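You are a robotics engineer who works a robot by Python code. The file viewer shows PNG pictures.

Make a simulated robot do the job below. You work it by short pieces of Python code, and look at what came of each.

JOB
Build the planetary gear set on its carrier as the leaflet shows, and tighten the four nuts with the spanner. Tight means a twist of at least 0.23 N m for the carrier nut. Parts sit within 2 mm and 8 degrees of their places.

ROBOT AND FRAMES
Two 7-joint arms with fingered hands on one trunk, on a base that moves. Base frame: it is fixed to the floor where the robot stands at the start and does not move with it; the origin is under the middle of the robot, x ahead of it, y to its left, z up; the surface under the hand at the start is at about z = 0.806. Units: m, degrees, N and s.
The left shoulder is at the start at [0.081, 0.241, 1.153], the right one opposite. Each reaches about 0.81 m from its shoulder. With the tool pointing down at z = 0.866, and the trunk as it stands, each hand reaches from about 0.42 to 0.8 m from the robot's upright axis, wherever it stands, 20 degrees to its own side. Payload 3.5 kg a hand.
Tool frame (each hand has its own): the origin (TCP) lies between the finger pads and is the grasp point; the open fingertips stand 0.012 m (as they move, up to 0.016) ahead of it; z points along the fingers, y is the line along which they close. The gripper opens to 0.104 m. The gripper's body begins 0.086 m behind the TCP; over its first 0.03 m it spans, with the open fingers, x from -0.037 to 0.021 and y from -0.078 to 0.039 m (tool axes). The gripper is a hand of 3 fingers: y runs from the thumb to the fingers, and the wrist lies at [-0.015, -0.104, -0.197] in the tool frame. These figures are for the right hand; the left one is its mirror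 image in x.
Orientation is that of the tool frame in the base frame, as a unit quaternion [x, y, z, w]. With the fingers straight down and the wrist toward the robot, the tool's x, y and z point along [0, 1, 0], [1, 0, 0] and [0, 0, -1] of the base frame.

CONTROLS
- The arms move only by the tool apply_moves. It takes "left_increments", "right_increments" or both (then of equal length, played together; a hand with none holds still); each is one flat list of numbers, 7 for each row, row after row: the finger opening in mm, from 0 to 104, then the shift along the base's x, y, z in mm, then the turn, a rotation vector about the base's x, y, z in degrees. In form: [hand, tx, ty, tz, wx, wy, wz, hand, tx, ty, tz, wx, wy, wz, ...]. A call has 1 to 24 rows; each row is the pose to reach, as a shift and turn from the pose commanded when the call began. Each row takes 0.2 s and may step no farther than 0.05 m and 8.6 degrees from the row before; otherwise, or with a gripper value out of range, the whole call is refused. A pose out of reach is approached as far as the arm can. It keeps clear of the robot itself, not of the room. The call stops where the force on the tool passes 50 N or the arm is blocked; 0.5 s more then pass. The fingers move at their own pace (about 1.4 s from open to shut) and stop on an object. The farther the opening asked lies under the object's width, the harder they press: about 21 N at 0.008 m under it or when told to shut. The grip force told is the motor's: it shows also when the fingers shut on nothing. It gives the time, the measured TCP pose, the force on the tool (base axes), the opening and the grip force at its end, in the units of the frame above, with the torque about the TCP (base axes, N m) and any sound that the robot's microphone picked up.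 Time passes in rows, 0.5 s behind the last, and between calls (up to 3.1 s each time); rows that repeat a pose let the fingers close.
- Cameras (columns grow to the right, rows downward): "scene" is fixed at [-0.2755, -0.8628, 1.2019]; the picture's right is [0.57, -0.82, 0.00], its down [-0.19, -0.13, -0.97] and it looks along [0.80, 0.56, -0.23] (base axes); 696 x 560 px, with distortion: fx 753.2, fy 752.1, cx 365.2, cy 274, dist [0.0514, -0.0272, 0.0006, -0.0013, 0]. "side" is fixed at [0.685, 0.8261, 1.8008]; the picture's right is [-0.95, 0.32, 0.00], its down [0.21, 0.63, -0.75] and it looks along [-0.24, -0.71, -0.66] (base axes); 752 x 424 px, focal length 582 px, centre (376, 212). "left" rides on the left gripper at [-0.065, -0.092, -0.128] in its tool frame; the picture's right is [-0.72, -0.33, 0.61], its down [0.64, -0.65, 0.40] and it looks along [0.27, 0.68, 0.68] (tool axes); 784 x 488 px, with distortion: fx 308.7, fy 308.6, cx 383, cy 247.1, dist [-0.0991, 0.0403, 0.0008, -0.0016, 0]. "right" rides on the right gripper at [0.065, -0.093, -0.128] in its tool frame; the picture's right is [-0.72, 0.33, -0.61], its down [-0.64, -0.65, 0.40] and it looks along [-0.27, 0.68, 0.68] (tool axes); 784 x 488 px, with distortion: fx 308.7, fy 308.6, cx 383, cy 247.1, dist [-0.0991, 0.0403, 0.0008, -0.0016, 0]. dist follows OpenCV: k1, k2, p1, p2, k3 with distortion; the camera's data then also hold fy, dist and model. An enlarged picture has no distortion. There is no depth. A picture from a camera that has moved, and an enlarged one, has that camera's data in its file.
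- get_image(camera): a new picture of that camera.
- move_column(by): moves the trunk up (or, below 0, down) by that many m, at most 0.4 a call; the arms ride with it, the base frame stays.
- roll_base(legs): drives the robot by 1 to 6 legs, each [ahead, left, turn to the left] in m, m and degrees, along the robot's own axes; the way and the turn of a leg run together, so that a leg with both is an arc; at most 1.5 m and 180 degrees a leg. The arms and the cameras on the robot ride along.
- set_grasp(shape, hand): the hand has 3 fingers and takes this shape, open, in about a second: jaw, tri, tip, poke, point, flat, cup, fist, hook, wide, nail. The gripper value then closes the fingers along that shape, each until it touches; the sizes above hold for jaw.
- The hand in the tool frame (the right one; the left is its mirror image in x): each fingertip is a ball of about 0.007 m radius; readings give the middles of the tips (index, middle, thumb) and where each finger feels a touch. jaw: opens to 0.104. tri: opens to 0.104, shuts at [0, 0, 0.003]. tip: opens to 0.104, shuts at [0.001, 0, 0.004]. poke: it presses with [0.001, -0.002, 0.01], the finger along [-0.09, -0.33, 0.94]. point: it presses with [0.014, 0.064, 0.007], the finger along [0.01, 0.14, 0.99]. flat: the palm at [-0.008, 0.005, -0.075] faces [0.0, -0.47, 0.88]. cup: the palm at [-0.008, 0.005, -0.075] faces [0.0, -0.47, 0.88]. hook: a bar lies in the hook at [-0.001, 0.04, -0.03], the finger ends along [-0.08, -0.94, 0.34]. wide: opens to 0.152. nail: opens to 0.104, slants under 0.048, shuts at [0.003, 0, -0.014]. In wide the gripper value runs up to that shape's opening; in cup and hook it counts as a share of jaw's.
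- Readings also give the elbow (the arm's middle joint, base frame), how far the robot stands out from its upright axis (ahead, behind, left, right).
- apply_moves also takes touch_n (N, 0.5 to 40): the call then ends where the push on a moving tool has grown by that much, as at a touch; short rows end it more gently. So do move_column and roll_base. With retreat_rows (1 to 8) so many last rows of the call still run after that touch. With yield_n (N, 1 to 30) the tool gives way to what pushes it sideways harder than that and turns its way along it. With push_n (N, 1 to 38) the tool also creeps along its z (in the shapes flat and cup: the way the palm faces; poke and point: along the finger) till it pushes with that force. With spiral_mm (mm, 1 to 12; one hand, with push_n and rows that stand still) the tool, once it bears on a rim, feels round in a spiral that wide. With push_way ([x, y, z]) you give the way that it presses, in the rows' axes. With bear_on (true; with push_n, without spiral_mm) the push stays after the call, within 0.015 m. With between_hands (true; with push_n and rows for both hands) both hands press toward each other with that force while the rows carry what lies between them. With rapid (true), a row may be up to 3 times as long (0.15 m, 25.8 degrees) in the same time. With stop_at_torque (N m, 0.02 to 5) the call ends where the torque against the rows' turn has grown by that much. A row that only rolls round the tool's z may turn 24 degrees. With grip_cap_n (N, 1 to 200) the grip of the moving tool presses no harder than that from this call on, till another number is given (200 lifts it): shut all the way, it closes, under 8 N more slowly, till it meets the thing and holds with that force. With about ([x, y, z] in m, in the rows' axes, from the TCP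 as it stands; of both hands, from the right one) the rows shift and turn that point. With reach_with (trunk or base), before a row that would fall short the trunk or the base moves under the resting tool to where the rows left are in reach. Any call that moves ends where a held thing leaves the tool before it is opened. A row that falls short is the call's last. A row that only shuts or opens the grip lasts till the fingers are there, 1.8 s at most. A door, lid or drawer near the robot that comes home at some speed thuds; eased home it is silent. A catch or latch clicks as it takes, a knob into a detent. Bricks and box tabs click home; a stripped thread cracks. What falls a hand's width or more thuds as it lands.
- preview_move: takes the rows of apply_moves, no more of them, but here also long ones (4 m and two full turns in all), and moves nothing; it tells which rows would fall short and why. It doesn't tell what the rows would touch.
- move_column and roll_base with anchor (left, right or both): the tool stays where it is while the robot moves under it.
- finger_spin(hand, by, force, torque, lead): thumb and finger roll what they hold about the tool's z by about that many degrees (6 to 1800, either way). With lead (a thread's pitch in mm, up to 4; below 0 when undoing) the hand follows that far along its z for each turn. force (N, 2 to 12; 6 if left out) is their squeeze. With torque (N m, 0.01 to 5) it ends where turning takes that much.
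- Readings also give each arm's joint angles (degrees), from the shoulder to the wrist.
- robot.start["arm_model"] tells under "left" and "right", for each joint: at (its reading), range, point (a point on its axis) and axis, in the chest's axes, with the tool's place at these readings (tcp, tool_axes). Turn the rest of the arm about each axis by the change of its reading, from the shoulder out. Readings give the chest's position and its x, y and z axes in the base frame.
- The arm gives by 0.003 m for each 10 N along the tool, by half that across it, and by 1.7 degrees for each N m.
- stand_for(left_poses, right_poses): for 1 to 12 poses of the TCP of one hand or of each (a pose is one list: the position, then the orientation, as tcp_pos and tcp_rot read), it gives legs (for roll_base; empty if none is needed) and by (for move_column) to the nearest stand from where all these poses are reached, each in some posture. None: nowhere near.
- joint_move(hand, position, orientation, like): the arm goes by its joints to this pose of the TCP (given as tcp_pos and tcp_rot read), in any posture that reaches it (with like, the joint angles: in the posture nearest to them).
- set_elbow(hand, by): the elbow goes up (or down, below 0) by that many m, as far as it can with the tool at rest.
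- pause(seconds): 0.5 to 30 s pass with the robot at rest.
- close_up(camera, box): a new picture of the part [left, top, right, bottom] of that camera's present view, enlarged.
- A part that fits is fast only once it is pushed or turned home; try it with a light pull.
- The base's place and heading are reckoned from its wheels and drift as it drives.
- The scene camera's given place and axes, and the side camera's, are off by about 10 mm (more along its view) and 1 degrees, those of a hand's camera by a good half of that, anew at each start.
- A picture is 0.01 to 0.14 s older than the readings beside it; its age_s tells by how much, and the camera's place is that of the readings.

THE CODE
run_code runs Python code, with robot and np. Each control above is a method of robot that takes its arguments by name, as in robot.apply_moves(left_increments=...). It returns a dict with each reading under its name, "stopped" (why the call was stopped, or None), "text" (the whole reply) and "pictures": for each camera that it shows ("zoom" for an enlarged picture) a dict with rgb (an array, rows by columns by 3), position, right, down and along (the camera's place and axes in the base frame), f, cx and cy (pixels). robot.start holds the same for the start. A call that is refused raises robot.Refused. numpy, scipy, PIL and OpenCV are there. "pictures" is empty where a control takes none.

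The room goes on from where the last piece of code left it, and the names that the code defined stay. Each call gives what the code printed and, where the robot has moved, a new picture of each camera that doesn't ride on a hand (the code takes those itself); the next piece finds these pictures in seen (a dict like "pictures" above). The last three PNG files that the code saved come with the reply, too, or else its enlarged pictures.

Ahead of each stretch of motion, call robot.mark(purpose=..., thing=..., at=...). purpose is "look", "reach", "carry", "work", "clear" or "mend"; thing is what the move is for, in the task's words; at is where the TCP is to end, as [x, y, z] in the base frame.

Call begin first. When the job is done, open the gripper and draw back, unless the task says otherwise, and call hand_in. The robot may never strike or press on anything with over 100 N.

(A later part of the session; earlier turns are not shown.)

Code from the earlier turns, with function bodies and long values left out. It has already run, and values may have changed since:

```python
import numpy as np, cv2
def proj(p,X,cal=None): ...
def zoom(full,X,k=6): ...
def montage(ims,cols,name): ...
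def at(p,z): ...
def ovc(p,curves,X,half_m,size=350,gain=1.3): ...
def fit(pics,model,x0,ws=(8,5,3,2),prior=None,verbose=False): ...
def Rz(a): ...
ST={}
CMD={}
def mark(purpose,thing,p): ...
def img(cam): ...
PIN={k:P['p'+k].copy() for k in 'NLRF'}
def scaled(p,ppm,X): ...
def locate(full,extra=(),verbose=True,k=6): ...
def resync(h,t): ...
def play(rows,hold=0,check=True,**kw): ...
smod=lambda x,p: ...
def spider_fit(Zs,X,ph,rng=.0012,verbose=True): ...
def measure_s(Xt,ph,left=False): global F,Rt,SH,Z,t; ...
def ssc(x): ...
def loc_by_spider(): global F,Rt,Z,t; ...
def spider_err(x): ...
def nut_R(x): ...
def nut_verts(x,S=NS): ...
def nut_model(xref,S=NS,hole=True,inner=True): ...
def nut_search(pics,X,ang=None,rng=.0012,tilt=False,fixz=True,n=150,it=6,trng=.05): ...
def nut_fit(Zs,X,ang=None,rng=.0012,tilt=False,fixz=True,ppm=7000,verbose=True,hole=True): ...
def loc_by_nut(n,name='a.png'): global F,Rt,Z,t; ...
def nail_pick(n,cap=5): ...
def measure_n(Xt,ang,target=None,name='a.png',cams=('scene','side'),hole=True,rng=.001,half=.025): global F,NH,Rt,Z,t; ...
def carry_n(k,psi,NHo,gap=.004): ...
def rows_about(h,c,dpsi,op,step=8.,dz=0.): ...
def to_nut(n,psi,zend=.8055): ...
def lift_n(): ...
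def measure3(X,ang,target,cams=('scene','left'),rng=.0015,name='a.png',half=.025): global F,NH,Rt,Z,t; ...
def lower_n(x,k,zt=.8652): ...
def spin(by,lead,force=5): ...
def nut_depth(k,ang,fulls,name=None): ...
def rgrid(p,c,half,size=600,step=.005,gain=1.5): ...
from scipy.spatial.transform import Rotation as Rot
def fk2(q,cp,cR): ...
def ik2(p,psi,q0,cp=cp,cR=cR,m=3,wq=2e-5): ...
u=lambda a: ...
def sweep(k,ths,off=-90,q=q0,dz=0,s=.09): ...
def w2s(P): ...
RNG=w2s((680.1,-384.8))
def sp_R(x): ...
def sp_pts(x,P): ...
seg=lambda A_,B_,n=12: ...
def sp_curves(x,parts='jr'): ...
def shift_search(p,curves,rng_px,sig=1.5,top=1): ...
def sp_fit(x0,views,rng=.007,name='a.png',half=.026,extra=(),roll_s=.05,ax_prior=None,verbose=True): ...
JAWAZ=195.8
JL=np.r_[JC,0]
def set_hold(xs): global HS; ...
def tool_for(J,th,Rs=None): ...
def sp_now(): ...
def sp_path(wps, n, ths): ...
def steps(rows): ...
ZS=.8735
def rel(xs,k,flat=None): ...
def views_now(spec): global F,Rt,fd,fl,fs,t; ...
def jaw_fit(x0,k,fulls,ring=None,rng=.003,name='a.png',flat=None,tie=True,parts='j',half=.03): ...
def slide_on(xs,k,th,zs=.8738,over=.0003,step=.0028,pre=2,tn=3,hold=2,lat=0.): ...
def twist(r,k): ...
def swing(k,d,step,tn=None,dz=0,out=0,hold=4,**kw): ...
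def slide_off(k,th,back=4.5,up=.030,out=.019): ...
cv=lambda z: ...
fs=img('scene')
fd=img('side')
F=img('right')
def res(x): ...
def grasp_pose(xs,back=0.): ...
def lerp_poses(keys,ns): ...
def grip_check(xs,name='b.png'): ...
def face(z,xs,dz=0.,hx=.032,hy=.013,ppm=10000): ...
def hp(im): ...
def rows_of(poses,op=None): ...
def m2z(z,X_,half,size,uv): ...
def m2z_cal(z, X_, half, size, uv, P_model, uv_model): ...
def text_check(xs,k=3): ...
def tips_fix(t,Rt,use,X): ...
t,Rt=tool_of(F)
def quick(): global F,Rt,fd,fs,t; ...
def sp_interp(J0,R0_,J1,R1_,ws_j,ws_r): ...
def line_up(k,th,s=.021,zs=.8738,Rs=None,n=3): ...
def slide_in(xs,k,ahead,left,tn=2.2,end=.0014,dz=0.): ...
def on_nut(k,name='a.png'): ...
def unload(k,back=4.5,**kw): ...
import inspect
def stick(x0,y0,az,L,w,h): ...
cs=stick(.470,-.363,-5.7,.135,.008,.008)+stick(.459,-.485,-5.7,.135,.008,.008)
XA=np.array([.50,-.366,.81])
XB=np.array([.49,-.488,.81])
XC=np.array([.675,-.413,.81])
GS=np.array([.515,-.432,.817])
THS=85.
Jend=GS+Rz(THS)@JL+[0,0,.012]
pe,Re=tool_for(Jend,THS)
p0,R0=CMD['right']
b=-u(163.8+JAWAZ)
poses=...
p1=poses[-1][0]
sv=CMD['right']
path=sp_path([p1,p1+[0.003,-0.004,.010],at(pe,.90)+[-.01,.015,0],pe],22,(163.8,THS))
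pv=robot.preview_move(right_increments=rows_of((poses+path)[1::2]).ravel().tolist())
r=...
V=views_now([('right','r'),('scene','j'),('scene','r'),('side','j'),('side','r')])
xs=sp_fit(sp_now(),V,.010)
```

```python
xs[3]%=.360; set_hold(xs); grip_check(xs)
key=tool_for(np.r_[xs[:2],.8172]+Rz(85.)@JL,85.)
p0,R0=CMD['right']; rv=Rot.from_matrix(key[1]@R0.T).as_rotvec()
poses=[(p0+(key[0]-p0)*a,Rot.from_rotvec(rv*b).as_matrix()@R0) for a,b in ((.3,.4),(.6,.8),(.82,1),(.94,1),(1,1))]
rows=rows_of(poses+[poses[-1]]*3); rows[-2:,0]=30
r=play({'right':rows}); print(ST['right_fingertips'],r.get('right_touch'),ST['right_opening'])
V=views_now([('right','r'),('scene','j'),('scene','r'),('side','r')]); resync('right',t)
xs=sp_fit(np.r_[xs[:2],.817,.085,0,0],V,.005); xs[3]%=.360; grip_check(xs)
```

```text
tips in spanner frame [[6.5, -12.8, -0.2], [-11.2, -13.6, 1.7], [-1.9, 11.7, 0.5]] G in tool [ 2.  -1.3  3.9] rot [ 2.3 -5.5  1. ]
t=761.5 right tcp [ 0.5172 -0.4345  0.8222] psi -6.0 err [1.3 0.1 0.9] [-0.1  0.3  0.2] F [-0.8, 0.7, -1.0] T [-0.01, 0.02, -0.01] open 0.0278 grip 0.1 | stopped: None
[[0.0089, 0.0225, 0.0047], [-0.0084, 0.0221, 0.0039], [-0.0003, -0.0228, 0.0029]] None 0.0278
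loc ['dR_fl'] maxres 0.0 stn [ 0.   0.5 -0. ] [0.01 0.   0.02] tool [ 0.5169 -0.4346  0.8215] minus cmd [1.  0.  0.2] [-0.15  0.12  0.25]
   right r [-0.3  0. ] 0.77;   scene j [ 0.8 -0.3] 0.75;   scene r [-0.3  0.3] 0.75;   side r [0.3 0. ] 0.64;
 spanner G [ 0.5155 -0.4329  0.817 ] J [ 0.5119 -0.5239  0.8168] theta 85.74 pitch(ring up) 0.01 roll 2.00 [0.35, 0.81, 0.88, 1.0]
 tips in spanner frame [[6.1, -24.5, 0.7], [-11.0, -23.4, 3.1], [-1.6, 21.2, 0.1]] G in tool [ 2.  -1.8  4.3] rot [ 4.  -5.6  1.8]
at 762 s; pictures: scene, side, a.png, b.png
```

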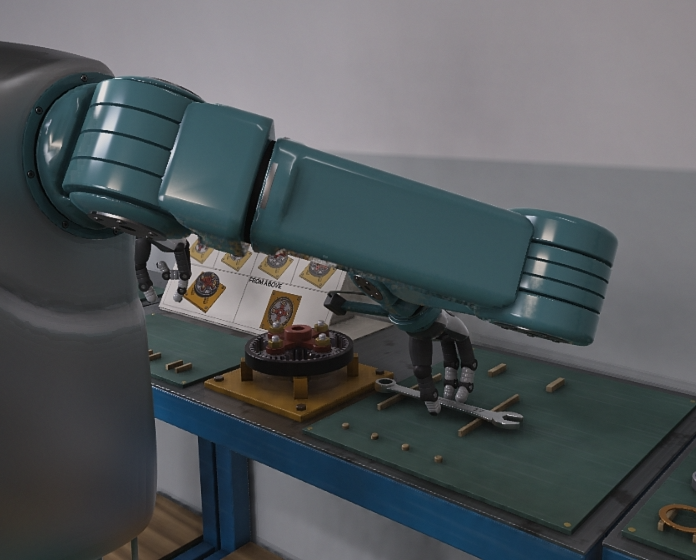

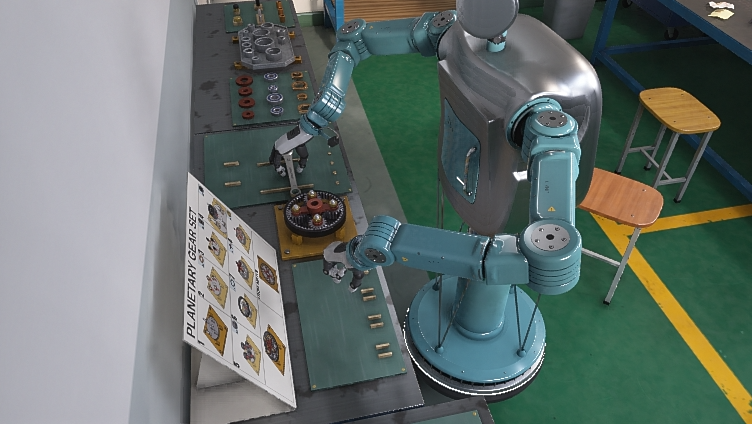

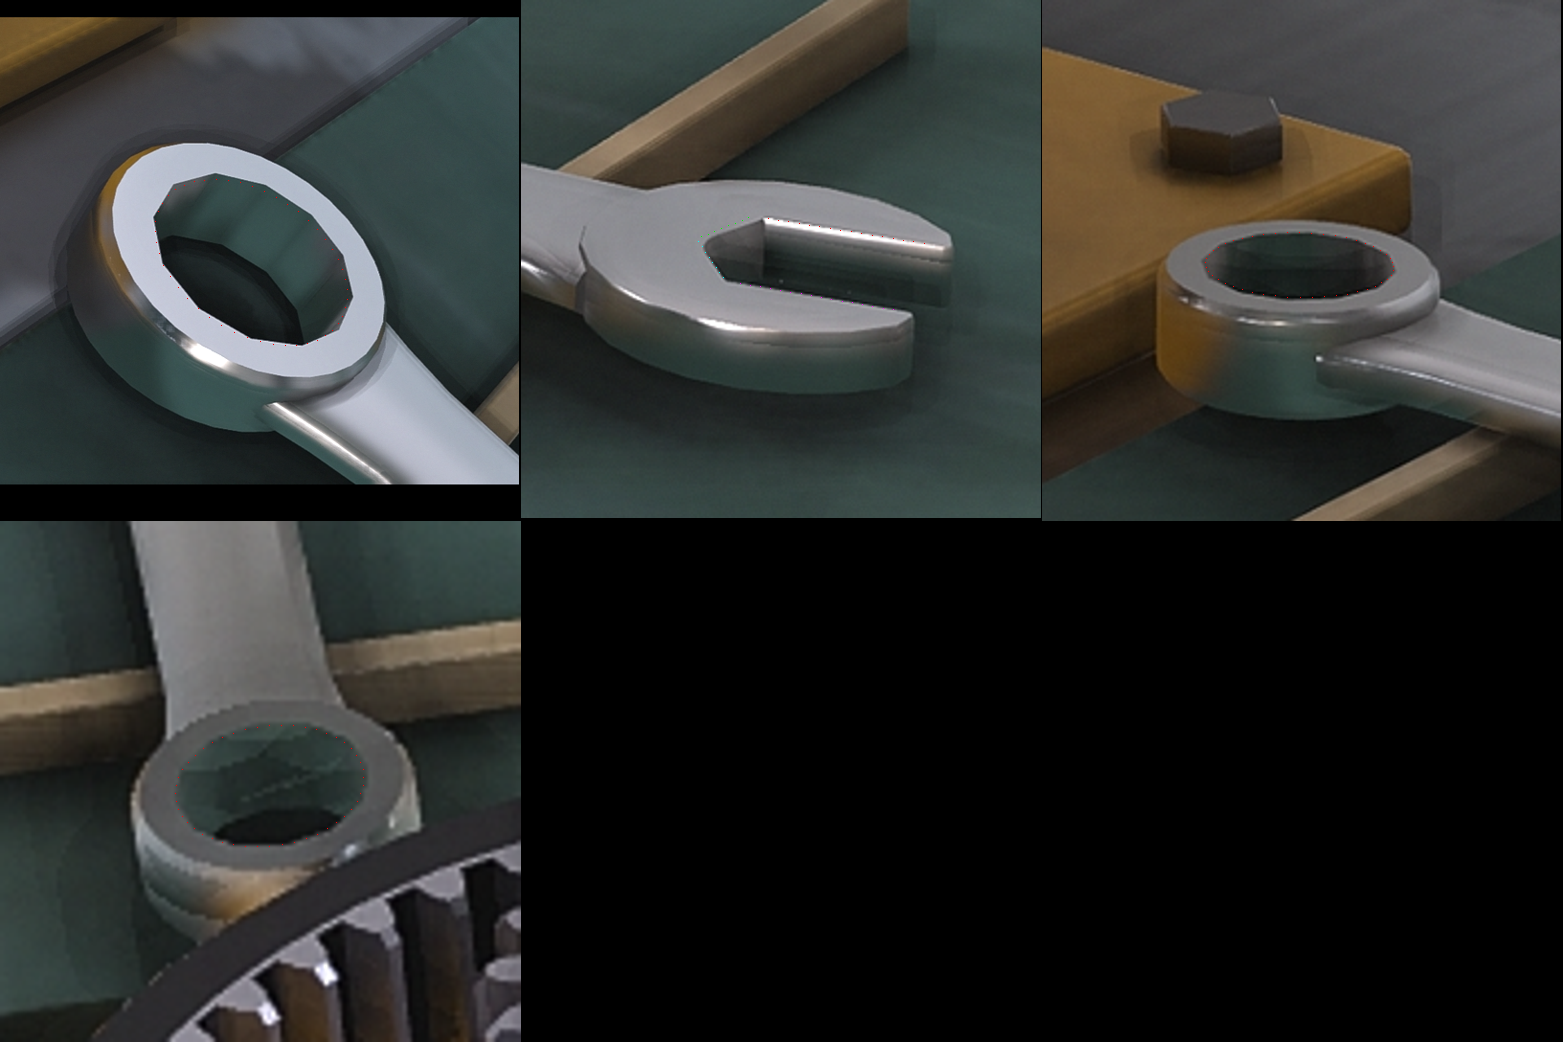

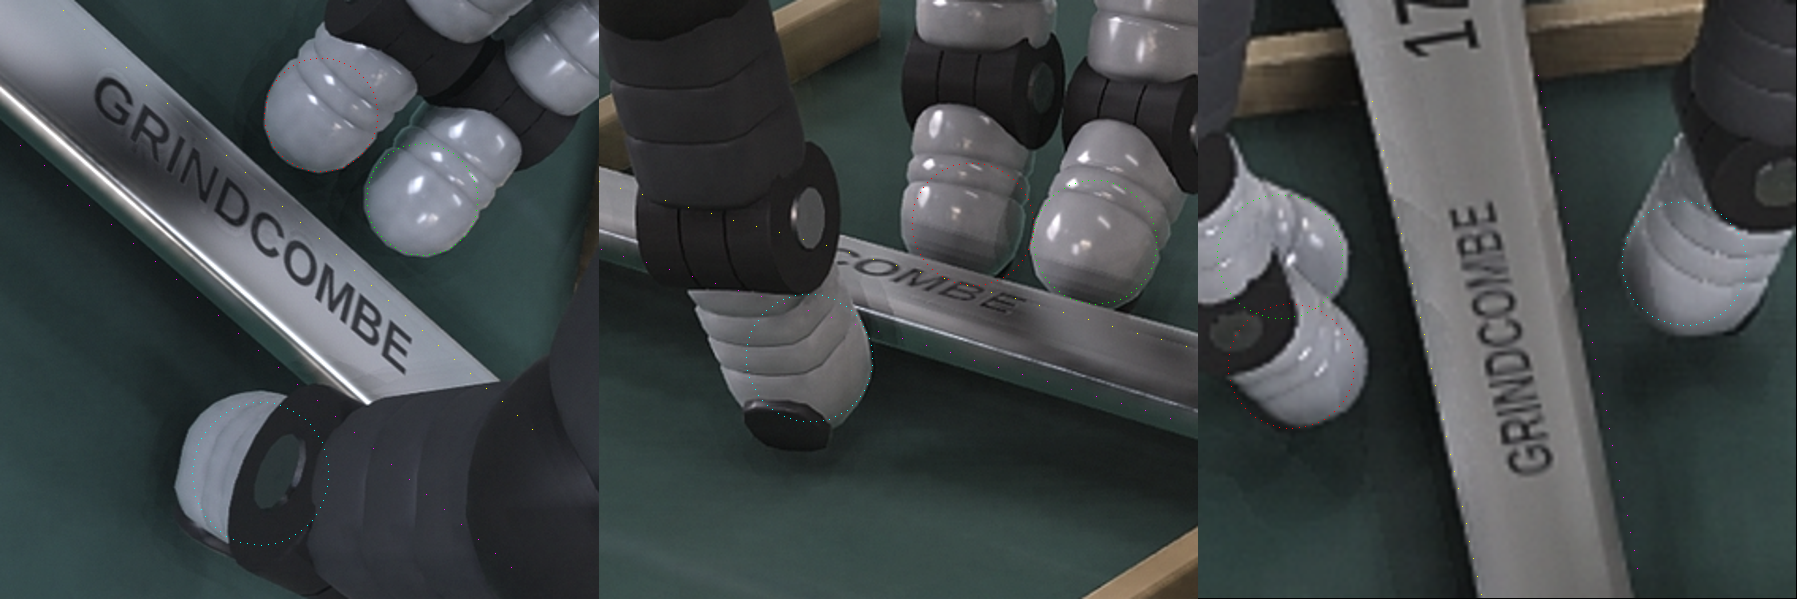

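```python
xs[4:]=0; xs[2]=.817
HG=np.array([.0015,-.0006,.0022])
key=grasp_pose(xs); print(key[0],key[1].round(3))
mark('reach','spanner: fresh grip',key[0])
poses=lerp_poses([key],[3]); rows=rows_of(poses+[poses[-1]],op=25)
r=play({'right':rows})
quick(); F=img('right'); t,Rt=locate(F); grip_check(xs)
```

```text
[ 0.516  -0.4344  0.8192] [[ 0.074  0.997  0.   ]
 [ 0.997 -0.074  0.   ]
 [ 0.     0.    -1.   ]]
t=762.6 right tcp [ 0.5161 -0.4355  0.8199] psi -4.0 err [ 0.1 -1.1  0.7] [-0.  -0.2  0.3] F [-0.3, 0.1, -0.9] T [-0.01, 0.0, 0.0] open 0.0253 grip 0.0 | stopped: None
loc ['dR_fl'] maxres 0.0 stn [-0.1 -0.1 -0.2] [-0.    0.01 -0.01] tool [ 0.5158 -0.4349  0.8201] minus cmd [-0.2 -0.5  0.9] [ 0.18 -0.13  0.3 ]
 tips in spanner frame [[6.2, -20.2, -0.6], [-10.1, -20.9, -0.7], [-2.2, 19.8, 0.5]] G in tool [ 2.  -0.4  3.1] rot [ 0.1  0.2 -0.3]
at 763 s; pictures: scene, side, b.png
```

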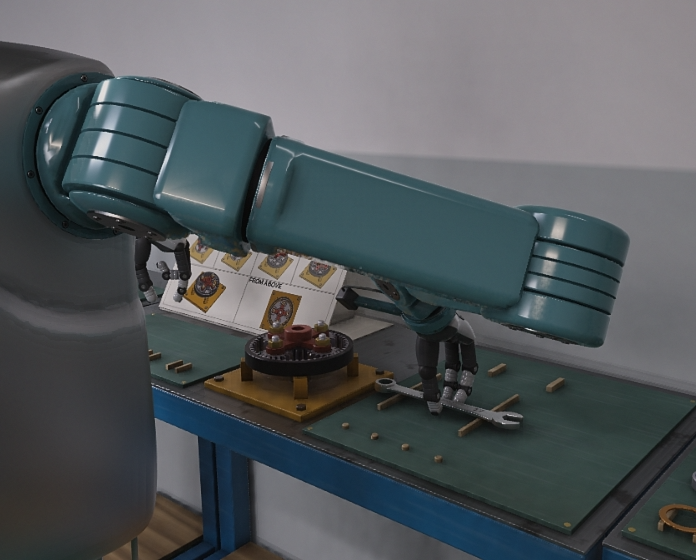

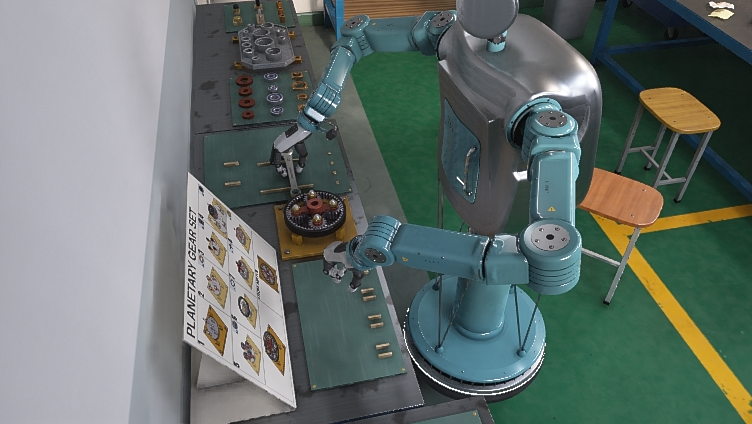

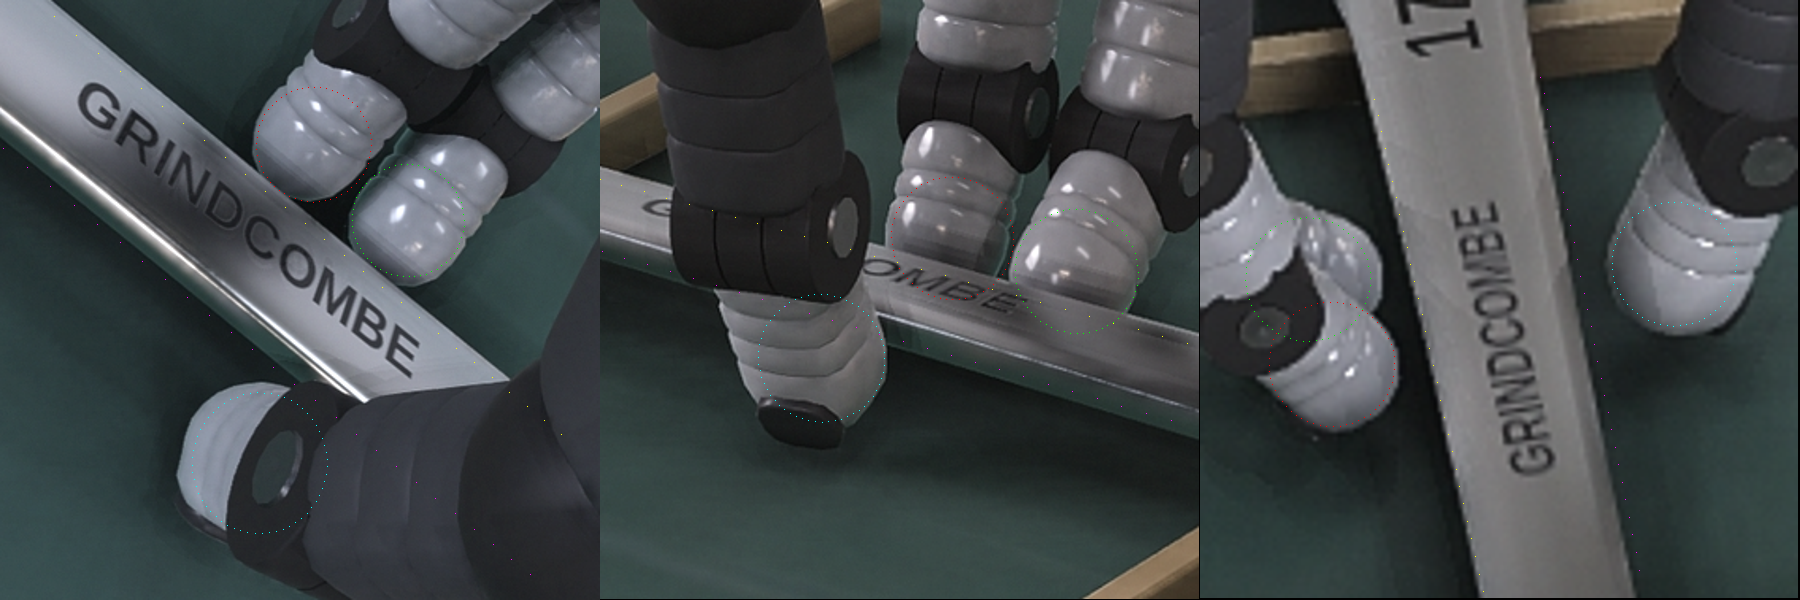

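```python
p0,R0=CMD['right']; k1=(p0+[0,0.0003,-.0011],R0)
rows=rows_of([k1]*4,op=0); rows[0,0]=25
r=play({'right':rows},grip_cap_n=6); print(ST['right_fingertips'],r.get('right_touch'),ST['right_opening'])
V=views_now([('right','r'),('scene','j'),('scene','r'),('side','r')]); resync('right',t)
xs=sp_fit(xs,V,.004,roll_s=.02); xs[3]%=.360; grip_check(xs)
```

```text
t=764.1 right tcp [ 0.5153 -0.435   0.8176] psi -4.0 err [-0.7 -0.9 -0.5] [-0.  -0.2  0.3] F [0.4, 1.4, 0.3] T [0.0, 0.04, 0.0] open 0.0131 grip 5.5 | stopped: None
[[0.0083, 0.0132, 0.0039], [-0.0091, 0.0135, 0.0043], [-0.0002, -0.016, 0.0026]] [[0.0081, 0.0078, 0.0045], [-0.0089, 0.0077, 0.0029], [-0.0002, -0.0096, 0.0029]] 0.0131
loc ['dR_fl'] maxres 0.1 stn [-0.3 -0.3 -0.9] [-0.01  0.05 -0.02] tool [ 0.5165 -0.4345  0.8182] minus cmd [ 0.5 -0.4  0.1] [-0.05 -0.13  0.29]
   right r [-1.5  1.2] 0.77;   scene j [-0.2  0.5] 0.76;   scene r [-1.5  0.8] 0.75;   side r [ 1.2 -0.2] 0.6;
 spanner G [ 0.5136 -0.4326  0.8169] J [ 0.511  -0.5237  0.8168] theta 86.30 pitch(ring up) -0.01 roll 1.91 [0.35, 0.81, 0.76, 0.92]
 tips in spanner frame [[6.6, -16.3, -2.0], [-10.8, -16.5, -2.4], [-1.8, 13.0, -1.8]] G in tool [ 1.6 -3.   1.3] rot [ 2.  -0.   0.3]
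at 764 s; pictures: scene, side, a.png, b.png
```

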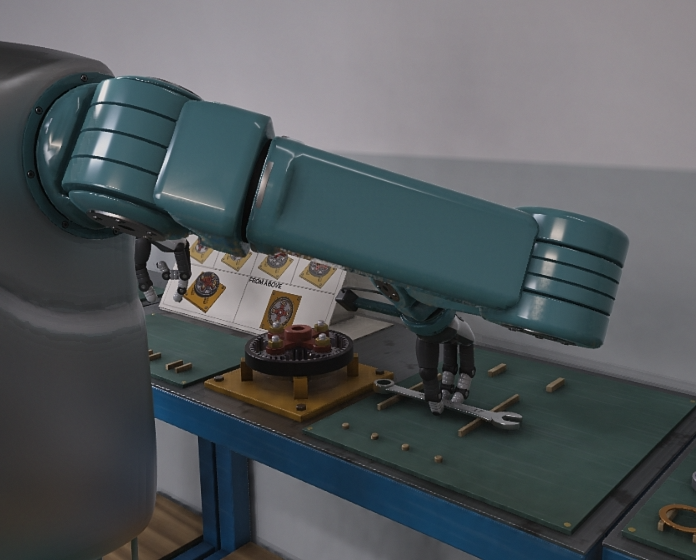

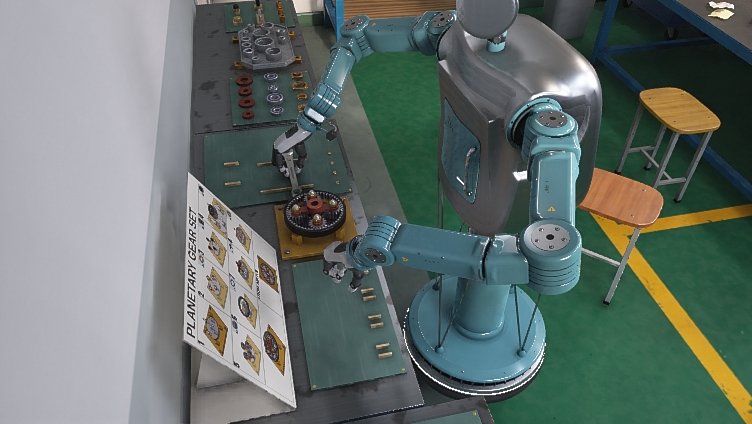

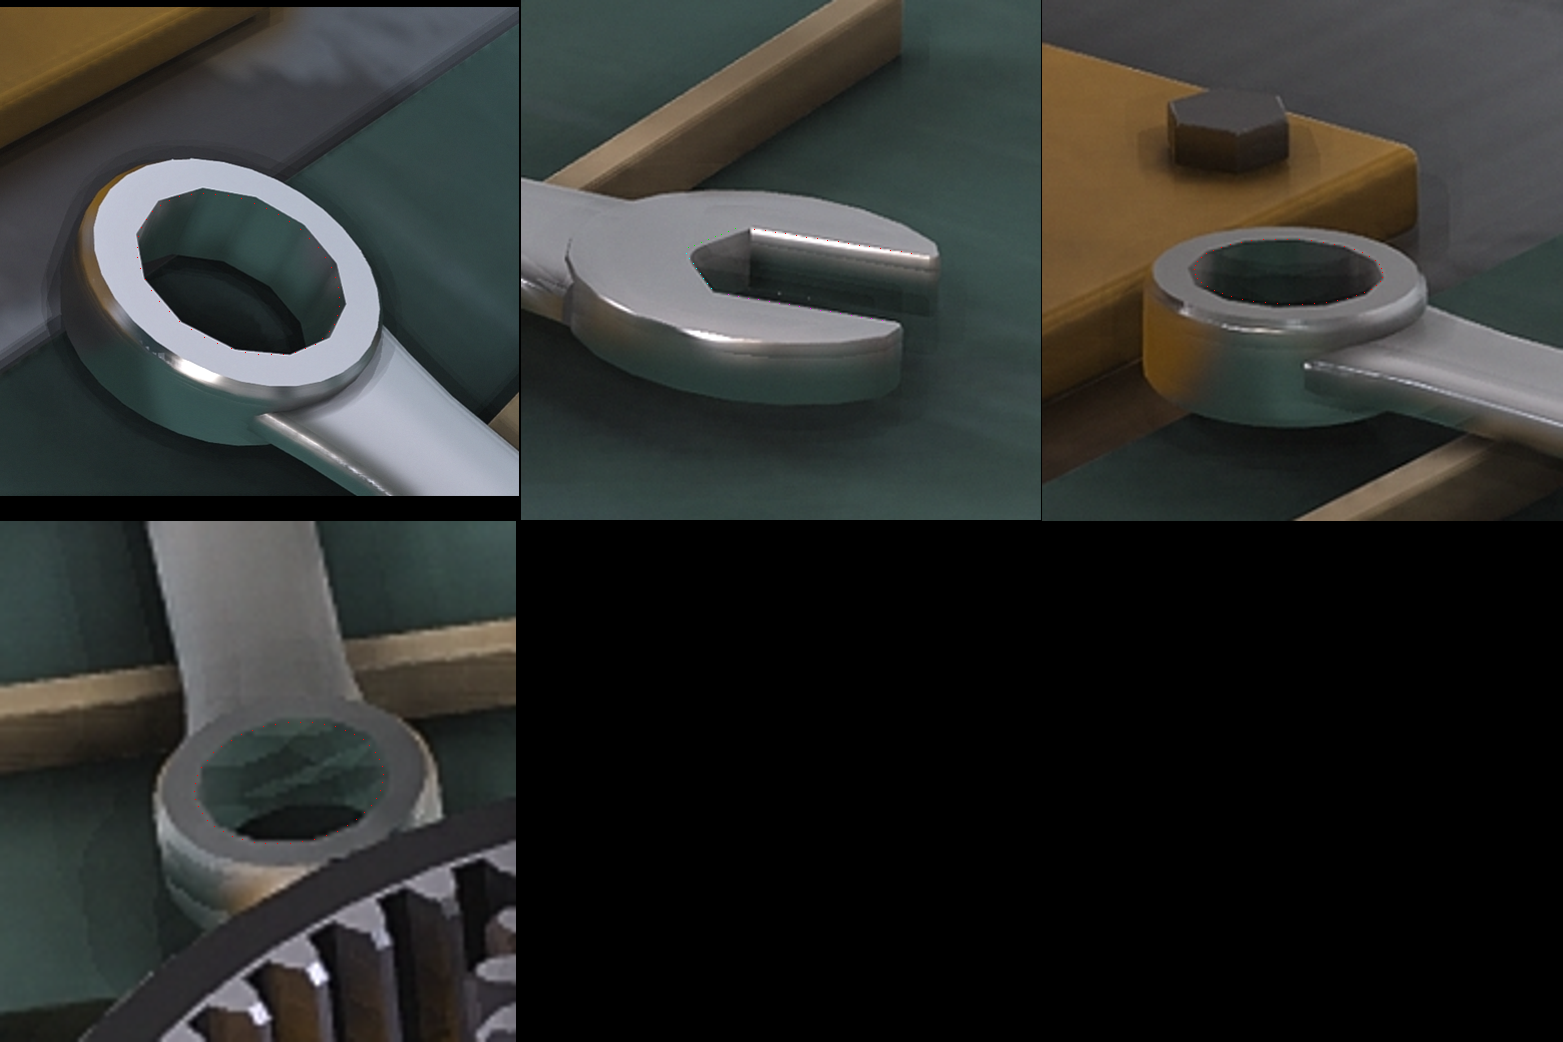

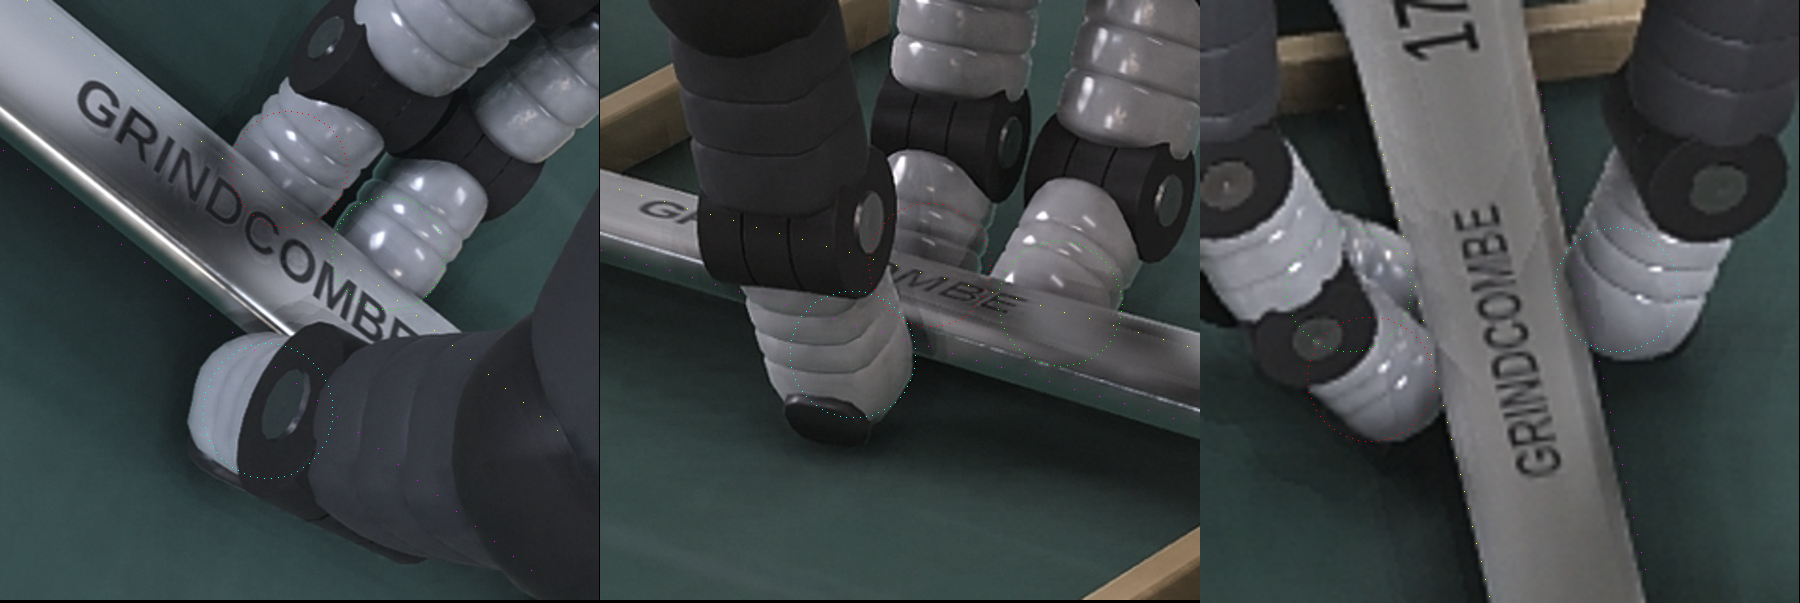

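```python
xs[4:]=0; set_hold(xs)
def prev(poses,show=700):
    pv=robot.preview_move(right_increments=rows_of(poses).ravel().tolist()); print(pv['text'][:show]); return pv
TH=117.8; aj=TH+JAWAZ
pe,Re=tool_for(at(PIN['N'],.878)-.026*u(aj),TH)
p0,R0=CMD['right']
path=sp_path([p0,at(p0,.905)+[0,.004,0],at(pe,.908),pe],24,(xs[3]*1000,TH)); print(steps(rows_of(path)))
for p,R in path[::2]:
    Rs=R@HS[1]; G=p+R@HS[0]; print(G.round(3),(G+Rs@JL).round(3),(G+Rs@np.r_[RNG,0]).round(3))
sw=[tool_for(at(PIN['N'],ZS),th) for th in np.arange(117.8,55,-6)]
pv=prev(path[1::2]+sw)
```

```text
(np.float64(29.9), np.float64(2.6))
[ 0.514 -0.433  0.819] [ 0.511 -0.524  0.819] [ 0.521 -0.339  0.819]
[ 0.514 -0.432  0.833] [ 0.511 -0.523  0.833] [ 0.521 -0.338  0.833]
[ 0.514 -0.431  0.86 ] [ 0.511 -0.522  0.86 ] [ 0.521 -0.337  0.86 ]
[ 0.514 -0.429  0.886] [ 0.511 -0.52   0.886] [ 0.521 -0.336  0.886]
[ 0.506 -0.41   0.904] [ 0.509 -0.501  0.904] [ 0.508 -0.316  0.904]
[ 0.485 -0.356  0.904] [ 0.496 -0.446  0.904] [ 0.479 -0.262  0.904]
[ 0.465 -0.301  0.905] [ 0.483 -0.391  0.905] [ 0.45  -0.209  0.905]
[ 0.444 -0.247  0.905] [ 0.47  -0.334  0.905] [ 0.421 -0.156  0.905]
[ 0.423 -0.193  0.906] [ 0.456 -0.278  0.906] [ 0.392 -0.104  0.906]
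[ 0.402 -0.139  0.906] [ 0.443 -0.22   0.906] [ 0.364 -0.053  0.906]
[ 0.391 -0.11   0.894] [ 0.436 -0.189  0.894] [ 0.348 -0.026  0.894]
[ 0.391 -0.11   0.88 ] [ 0.436 -0.189  0.88 ] [ 0.348 -0.026  0.88 ]
every row is in reach
right fingertips at the last pose, as now bent (base frame): [[0.515, -0.132, 0.871], [0.506, -0.146, 0.871], [0.487, -0.123, 0.872]]
at 764 s; pictures: scene, side
```

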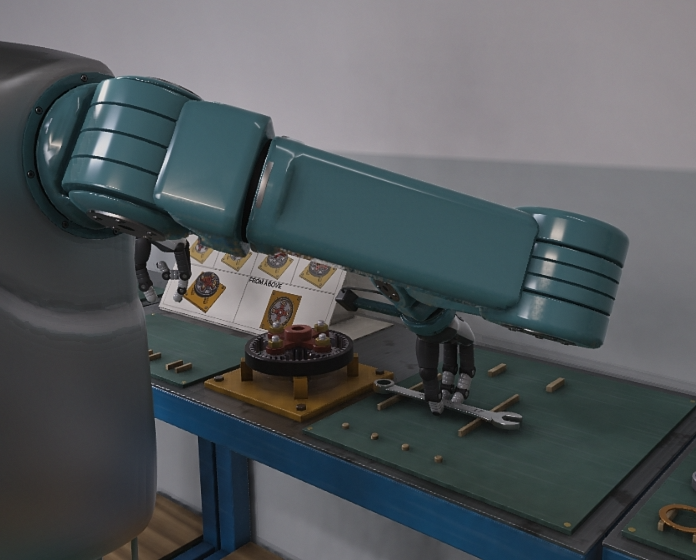

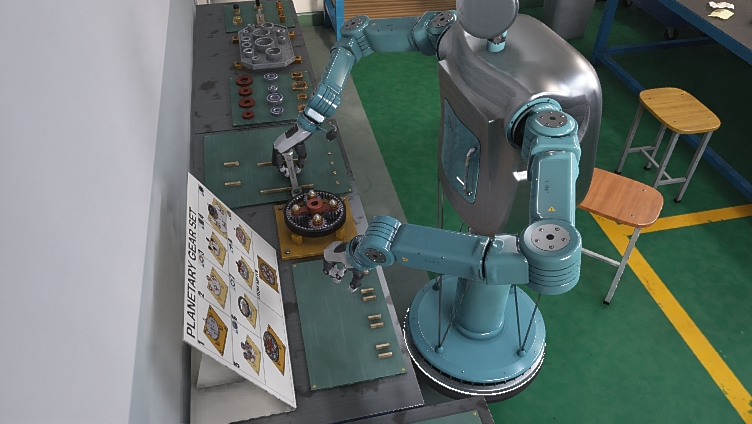

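```python
path=sp_path([p0,at(p0,.905)+[0,.004,0],at(pe,.908),pe],22,(xs[3]*1000,TH))
mark('carry','spanner to the near nut',pe)
r=play({'right':rows_of(path+[path[-1]]*2)},grip_cap_n=10); print(ST['right_fingertips'],r.get('right_touch'),ST['right_opening'])
V=views_now([('right','r'),('scene','j'),('side','j'),('side','r'),('left','j'),('left','r')]); resync('right',t)
xs=sp_fit(sp_now(),V,.010); xs[3]%=.360; rel(xs,'N'); grip_check(xs)
```

```text
t=769.0 right tcp [ 0.3918 -0.1099  0.8774] psi 27.1 err [-2.4 -0.1 -1.9] [-0.  -0.  -0.2] F [0.7, -0.2, -1.4] T [0.03, 0.01, -0.02] open 0.0128 grip 10.2 | stopped: None
[[0.008, 0.0121, 0.0035], [-0.009, 0.0118, 0.0031], [-0.0002, -0.016, 0.0026]] [[0.0075, 0.0083, 0.0018], [-0.0077, 0.0071, 0.0045], [0.0002, -0.0104, 0.0025]] 0.0128
loc ['dL_nr', 'N', 'R'] maxres 0.3 stn [-1.5  0.3 -0.4] [ 0.09  0.02 -0.07] tool [ 0.3922 -0.1101  0.878 ] minus cmd [-2.  -0.3 -1.3] [-0.03  0.13 -0.02]
   right r [ 7.7 -7. ] 0.49;   scene j [-0.3  7.3] 0.51;   side j [1.  1.7] 0.47;   side r [-10.   -7.2] 0.24;   left j [ 7.  -3.7] 0.21;   left r [-4.2 -6.5] 0.29;
 spanner G [ 0.3877 -0.1112  0.8804] J [ 0.4277 -0.1927  0.8734] theta 114.07 pitch(ring up) 4.46 roll -1.36 [0.69, 0.52, 0.48, 0.08, 0.48, 0.61]
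 nut ahead 28.25 left 10.69 up 0.11 mm; jaw minus nut -3.73 deg
 tips in spanner frame [[7.3, -16.1, -6.9], [-9.6, -16.8, -5.2], [-2.3, 11.4, -4.5]] G in tool [ 1.1 -4.6 -2.4] rot [-1.6 -4.4 -3.1]
at 769 s; pictures: scene, side, a.png, b.png
```

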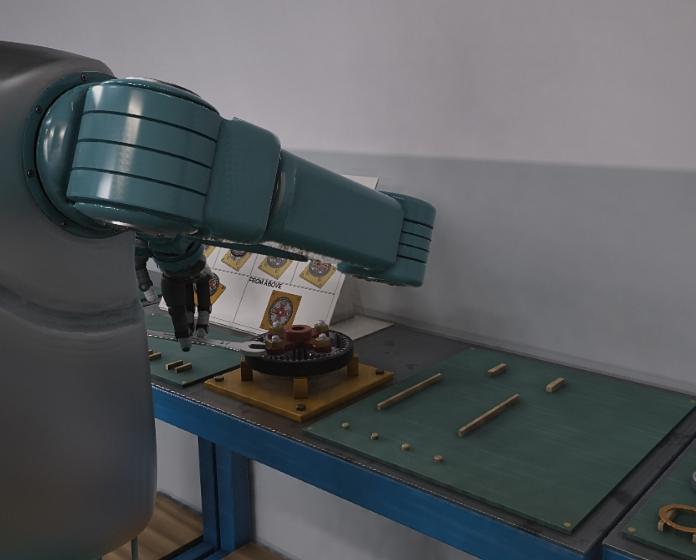

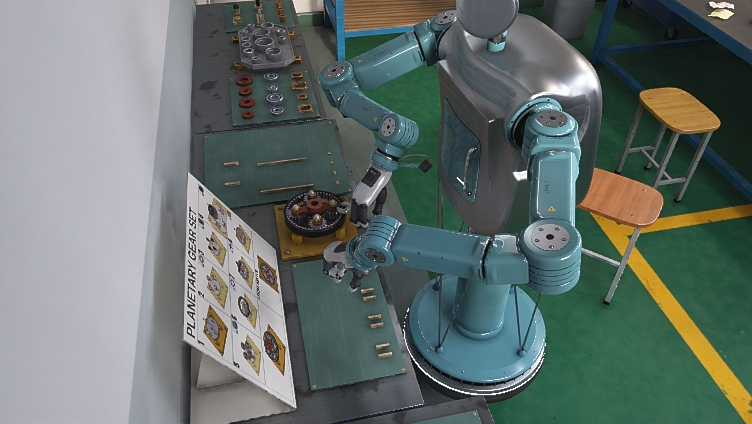

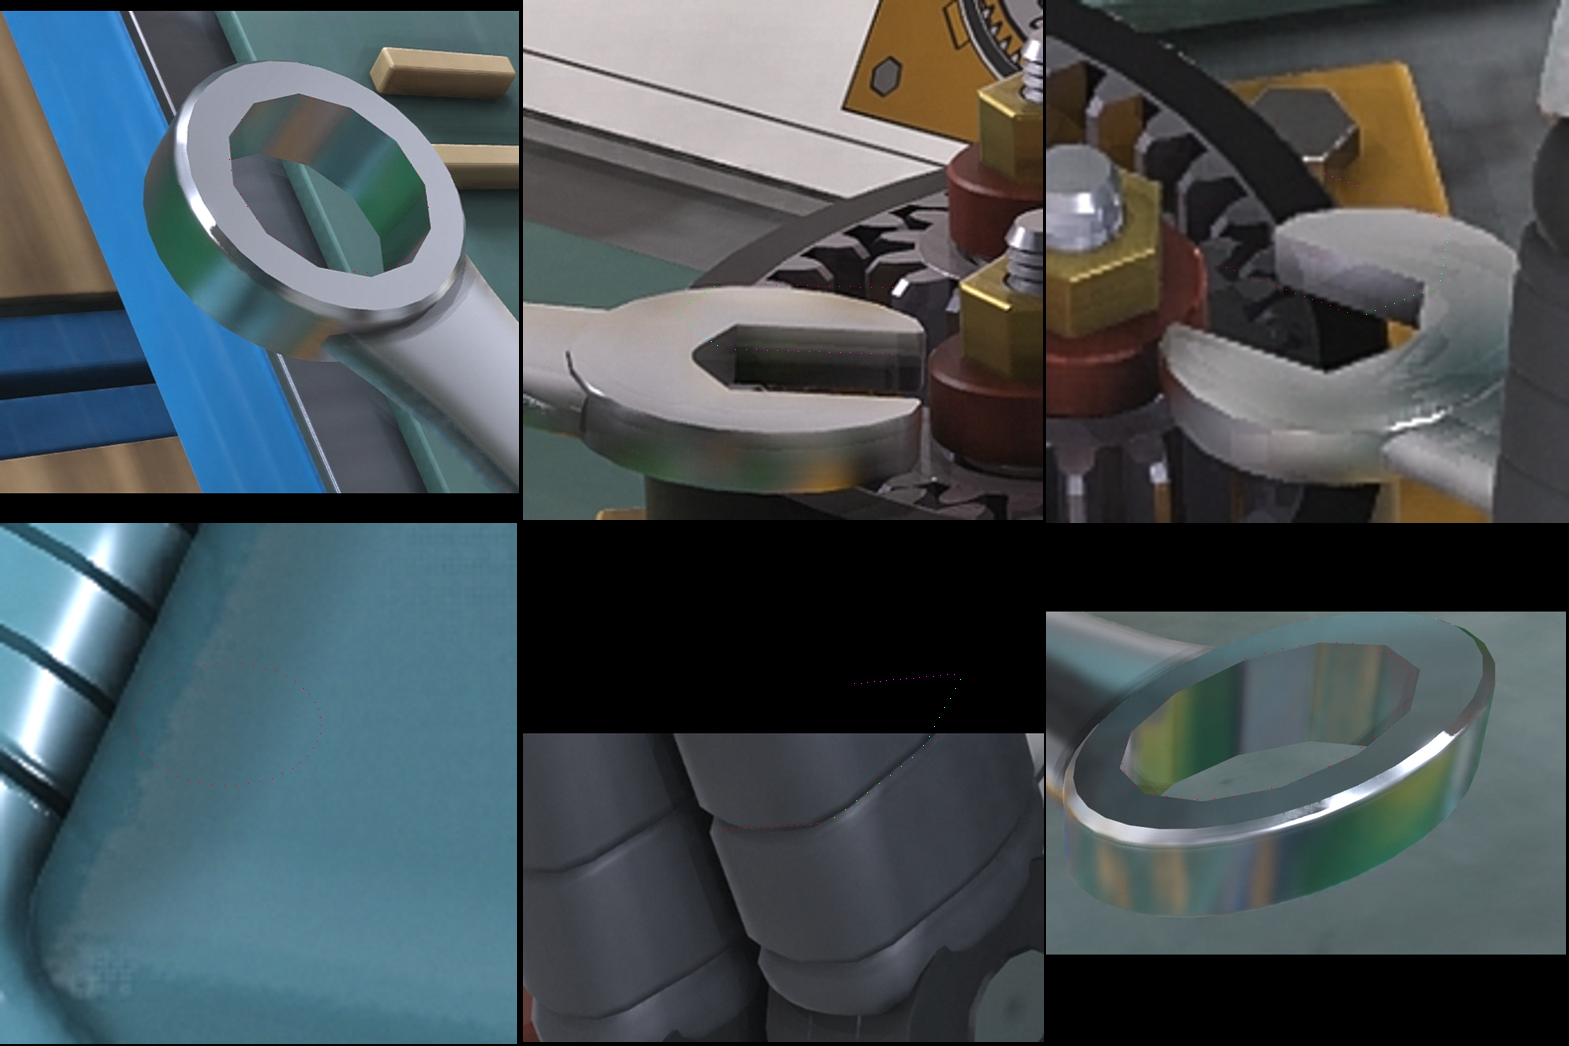

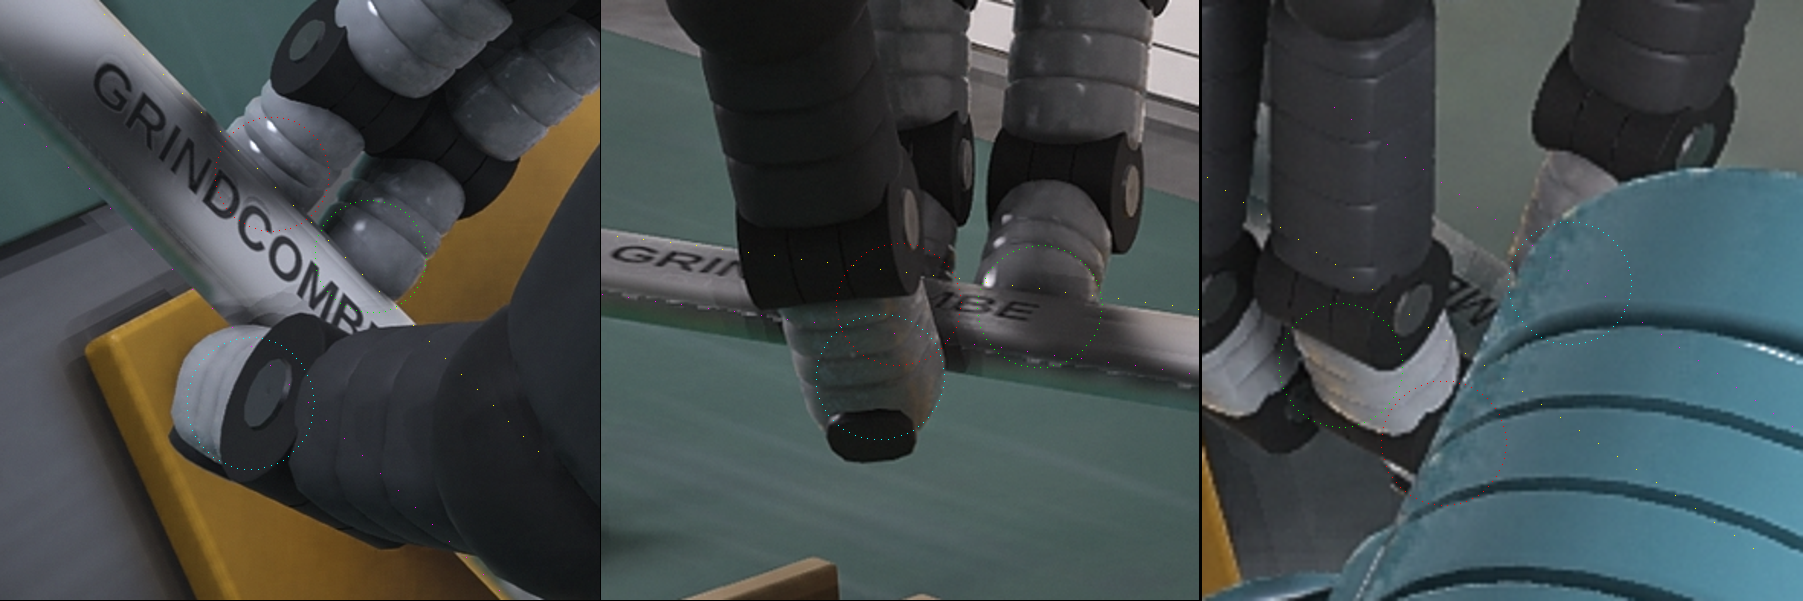

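```python
def with_pitch(G,th,pitch,roll=0):
    rv=np.radians(pitch)*u(th-90)+np.radians(roll)*u(th); return np.array([*G,th/1000,rv[0]/10,rv[1]/10])
x0=with_pitch([.389,-.111,.8785],115,6.5); print(np.degrees(sp_R(x0)[2,:2]))
V2=[V[0],V[1],V[2],V[5]]
xs=sp_fit(x0,V2,.006); xs[3]%=.360; rel(xs,'N'); grip_check(xs); text_check(xs)
```

```text
[6.4861 0.    ]
   right r [-1.   0.3] 0.69;   scene j [0.  0.2] 0.8;   side j [-0.2  0.5] 0.62;   left r [0.5 1.5] 0.42;
 spanner G [ 0.3892 -0.11    0.8775] J [ 0.4308 -0.1905  0.8678] theta 115.24 pitch(ring up) 6.19 roll -1.14 [0.73, 0.79, 0.79, 0.67]
 nut ahead 28.15 left 6.29 up 5.73 mm; jaw minus nut -2.56 deg
 tips in spanner frame [[6.7, -14.5, -4.1], [-10.2, -14.8, -1.9], [-2.3, 13.3, -1.6]] G in tool [ 1.4 -2.7  0.5] rot [-1.4 -6.2 -2. ]
-0.001 1.3 -1.6 0.51 | 0 -0.1 0.0 0.5 | 0.001 -1.6 1.6 0.48 |
at 769 s; pictures: a.png, b.png, c.png
```

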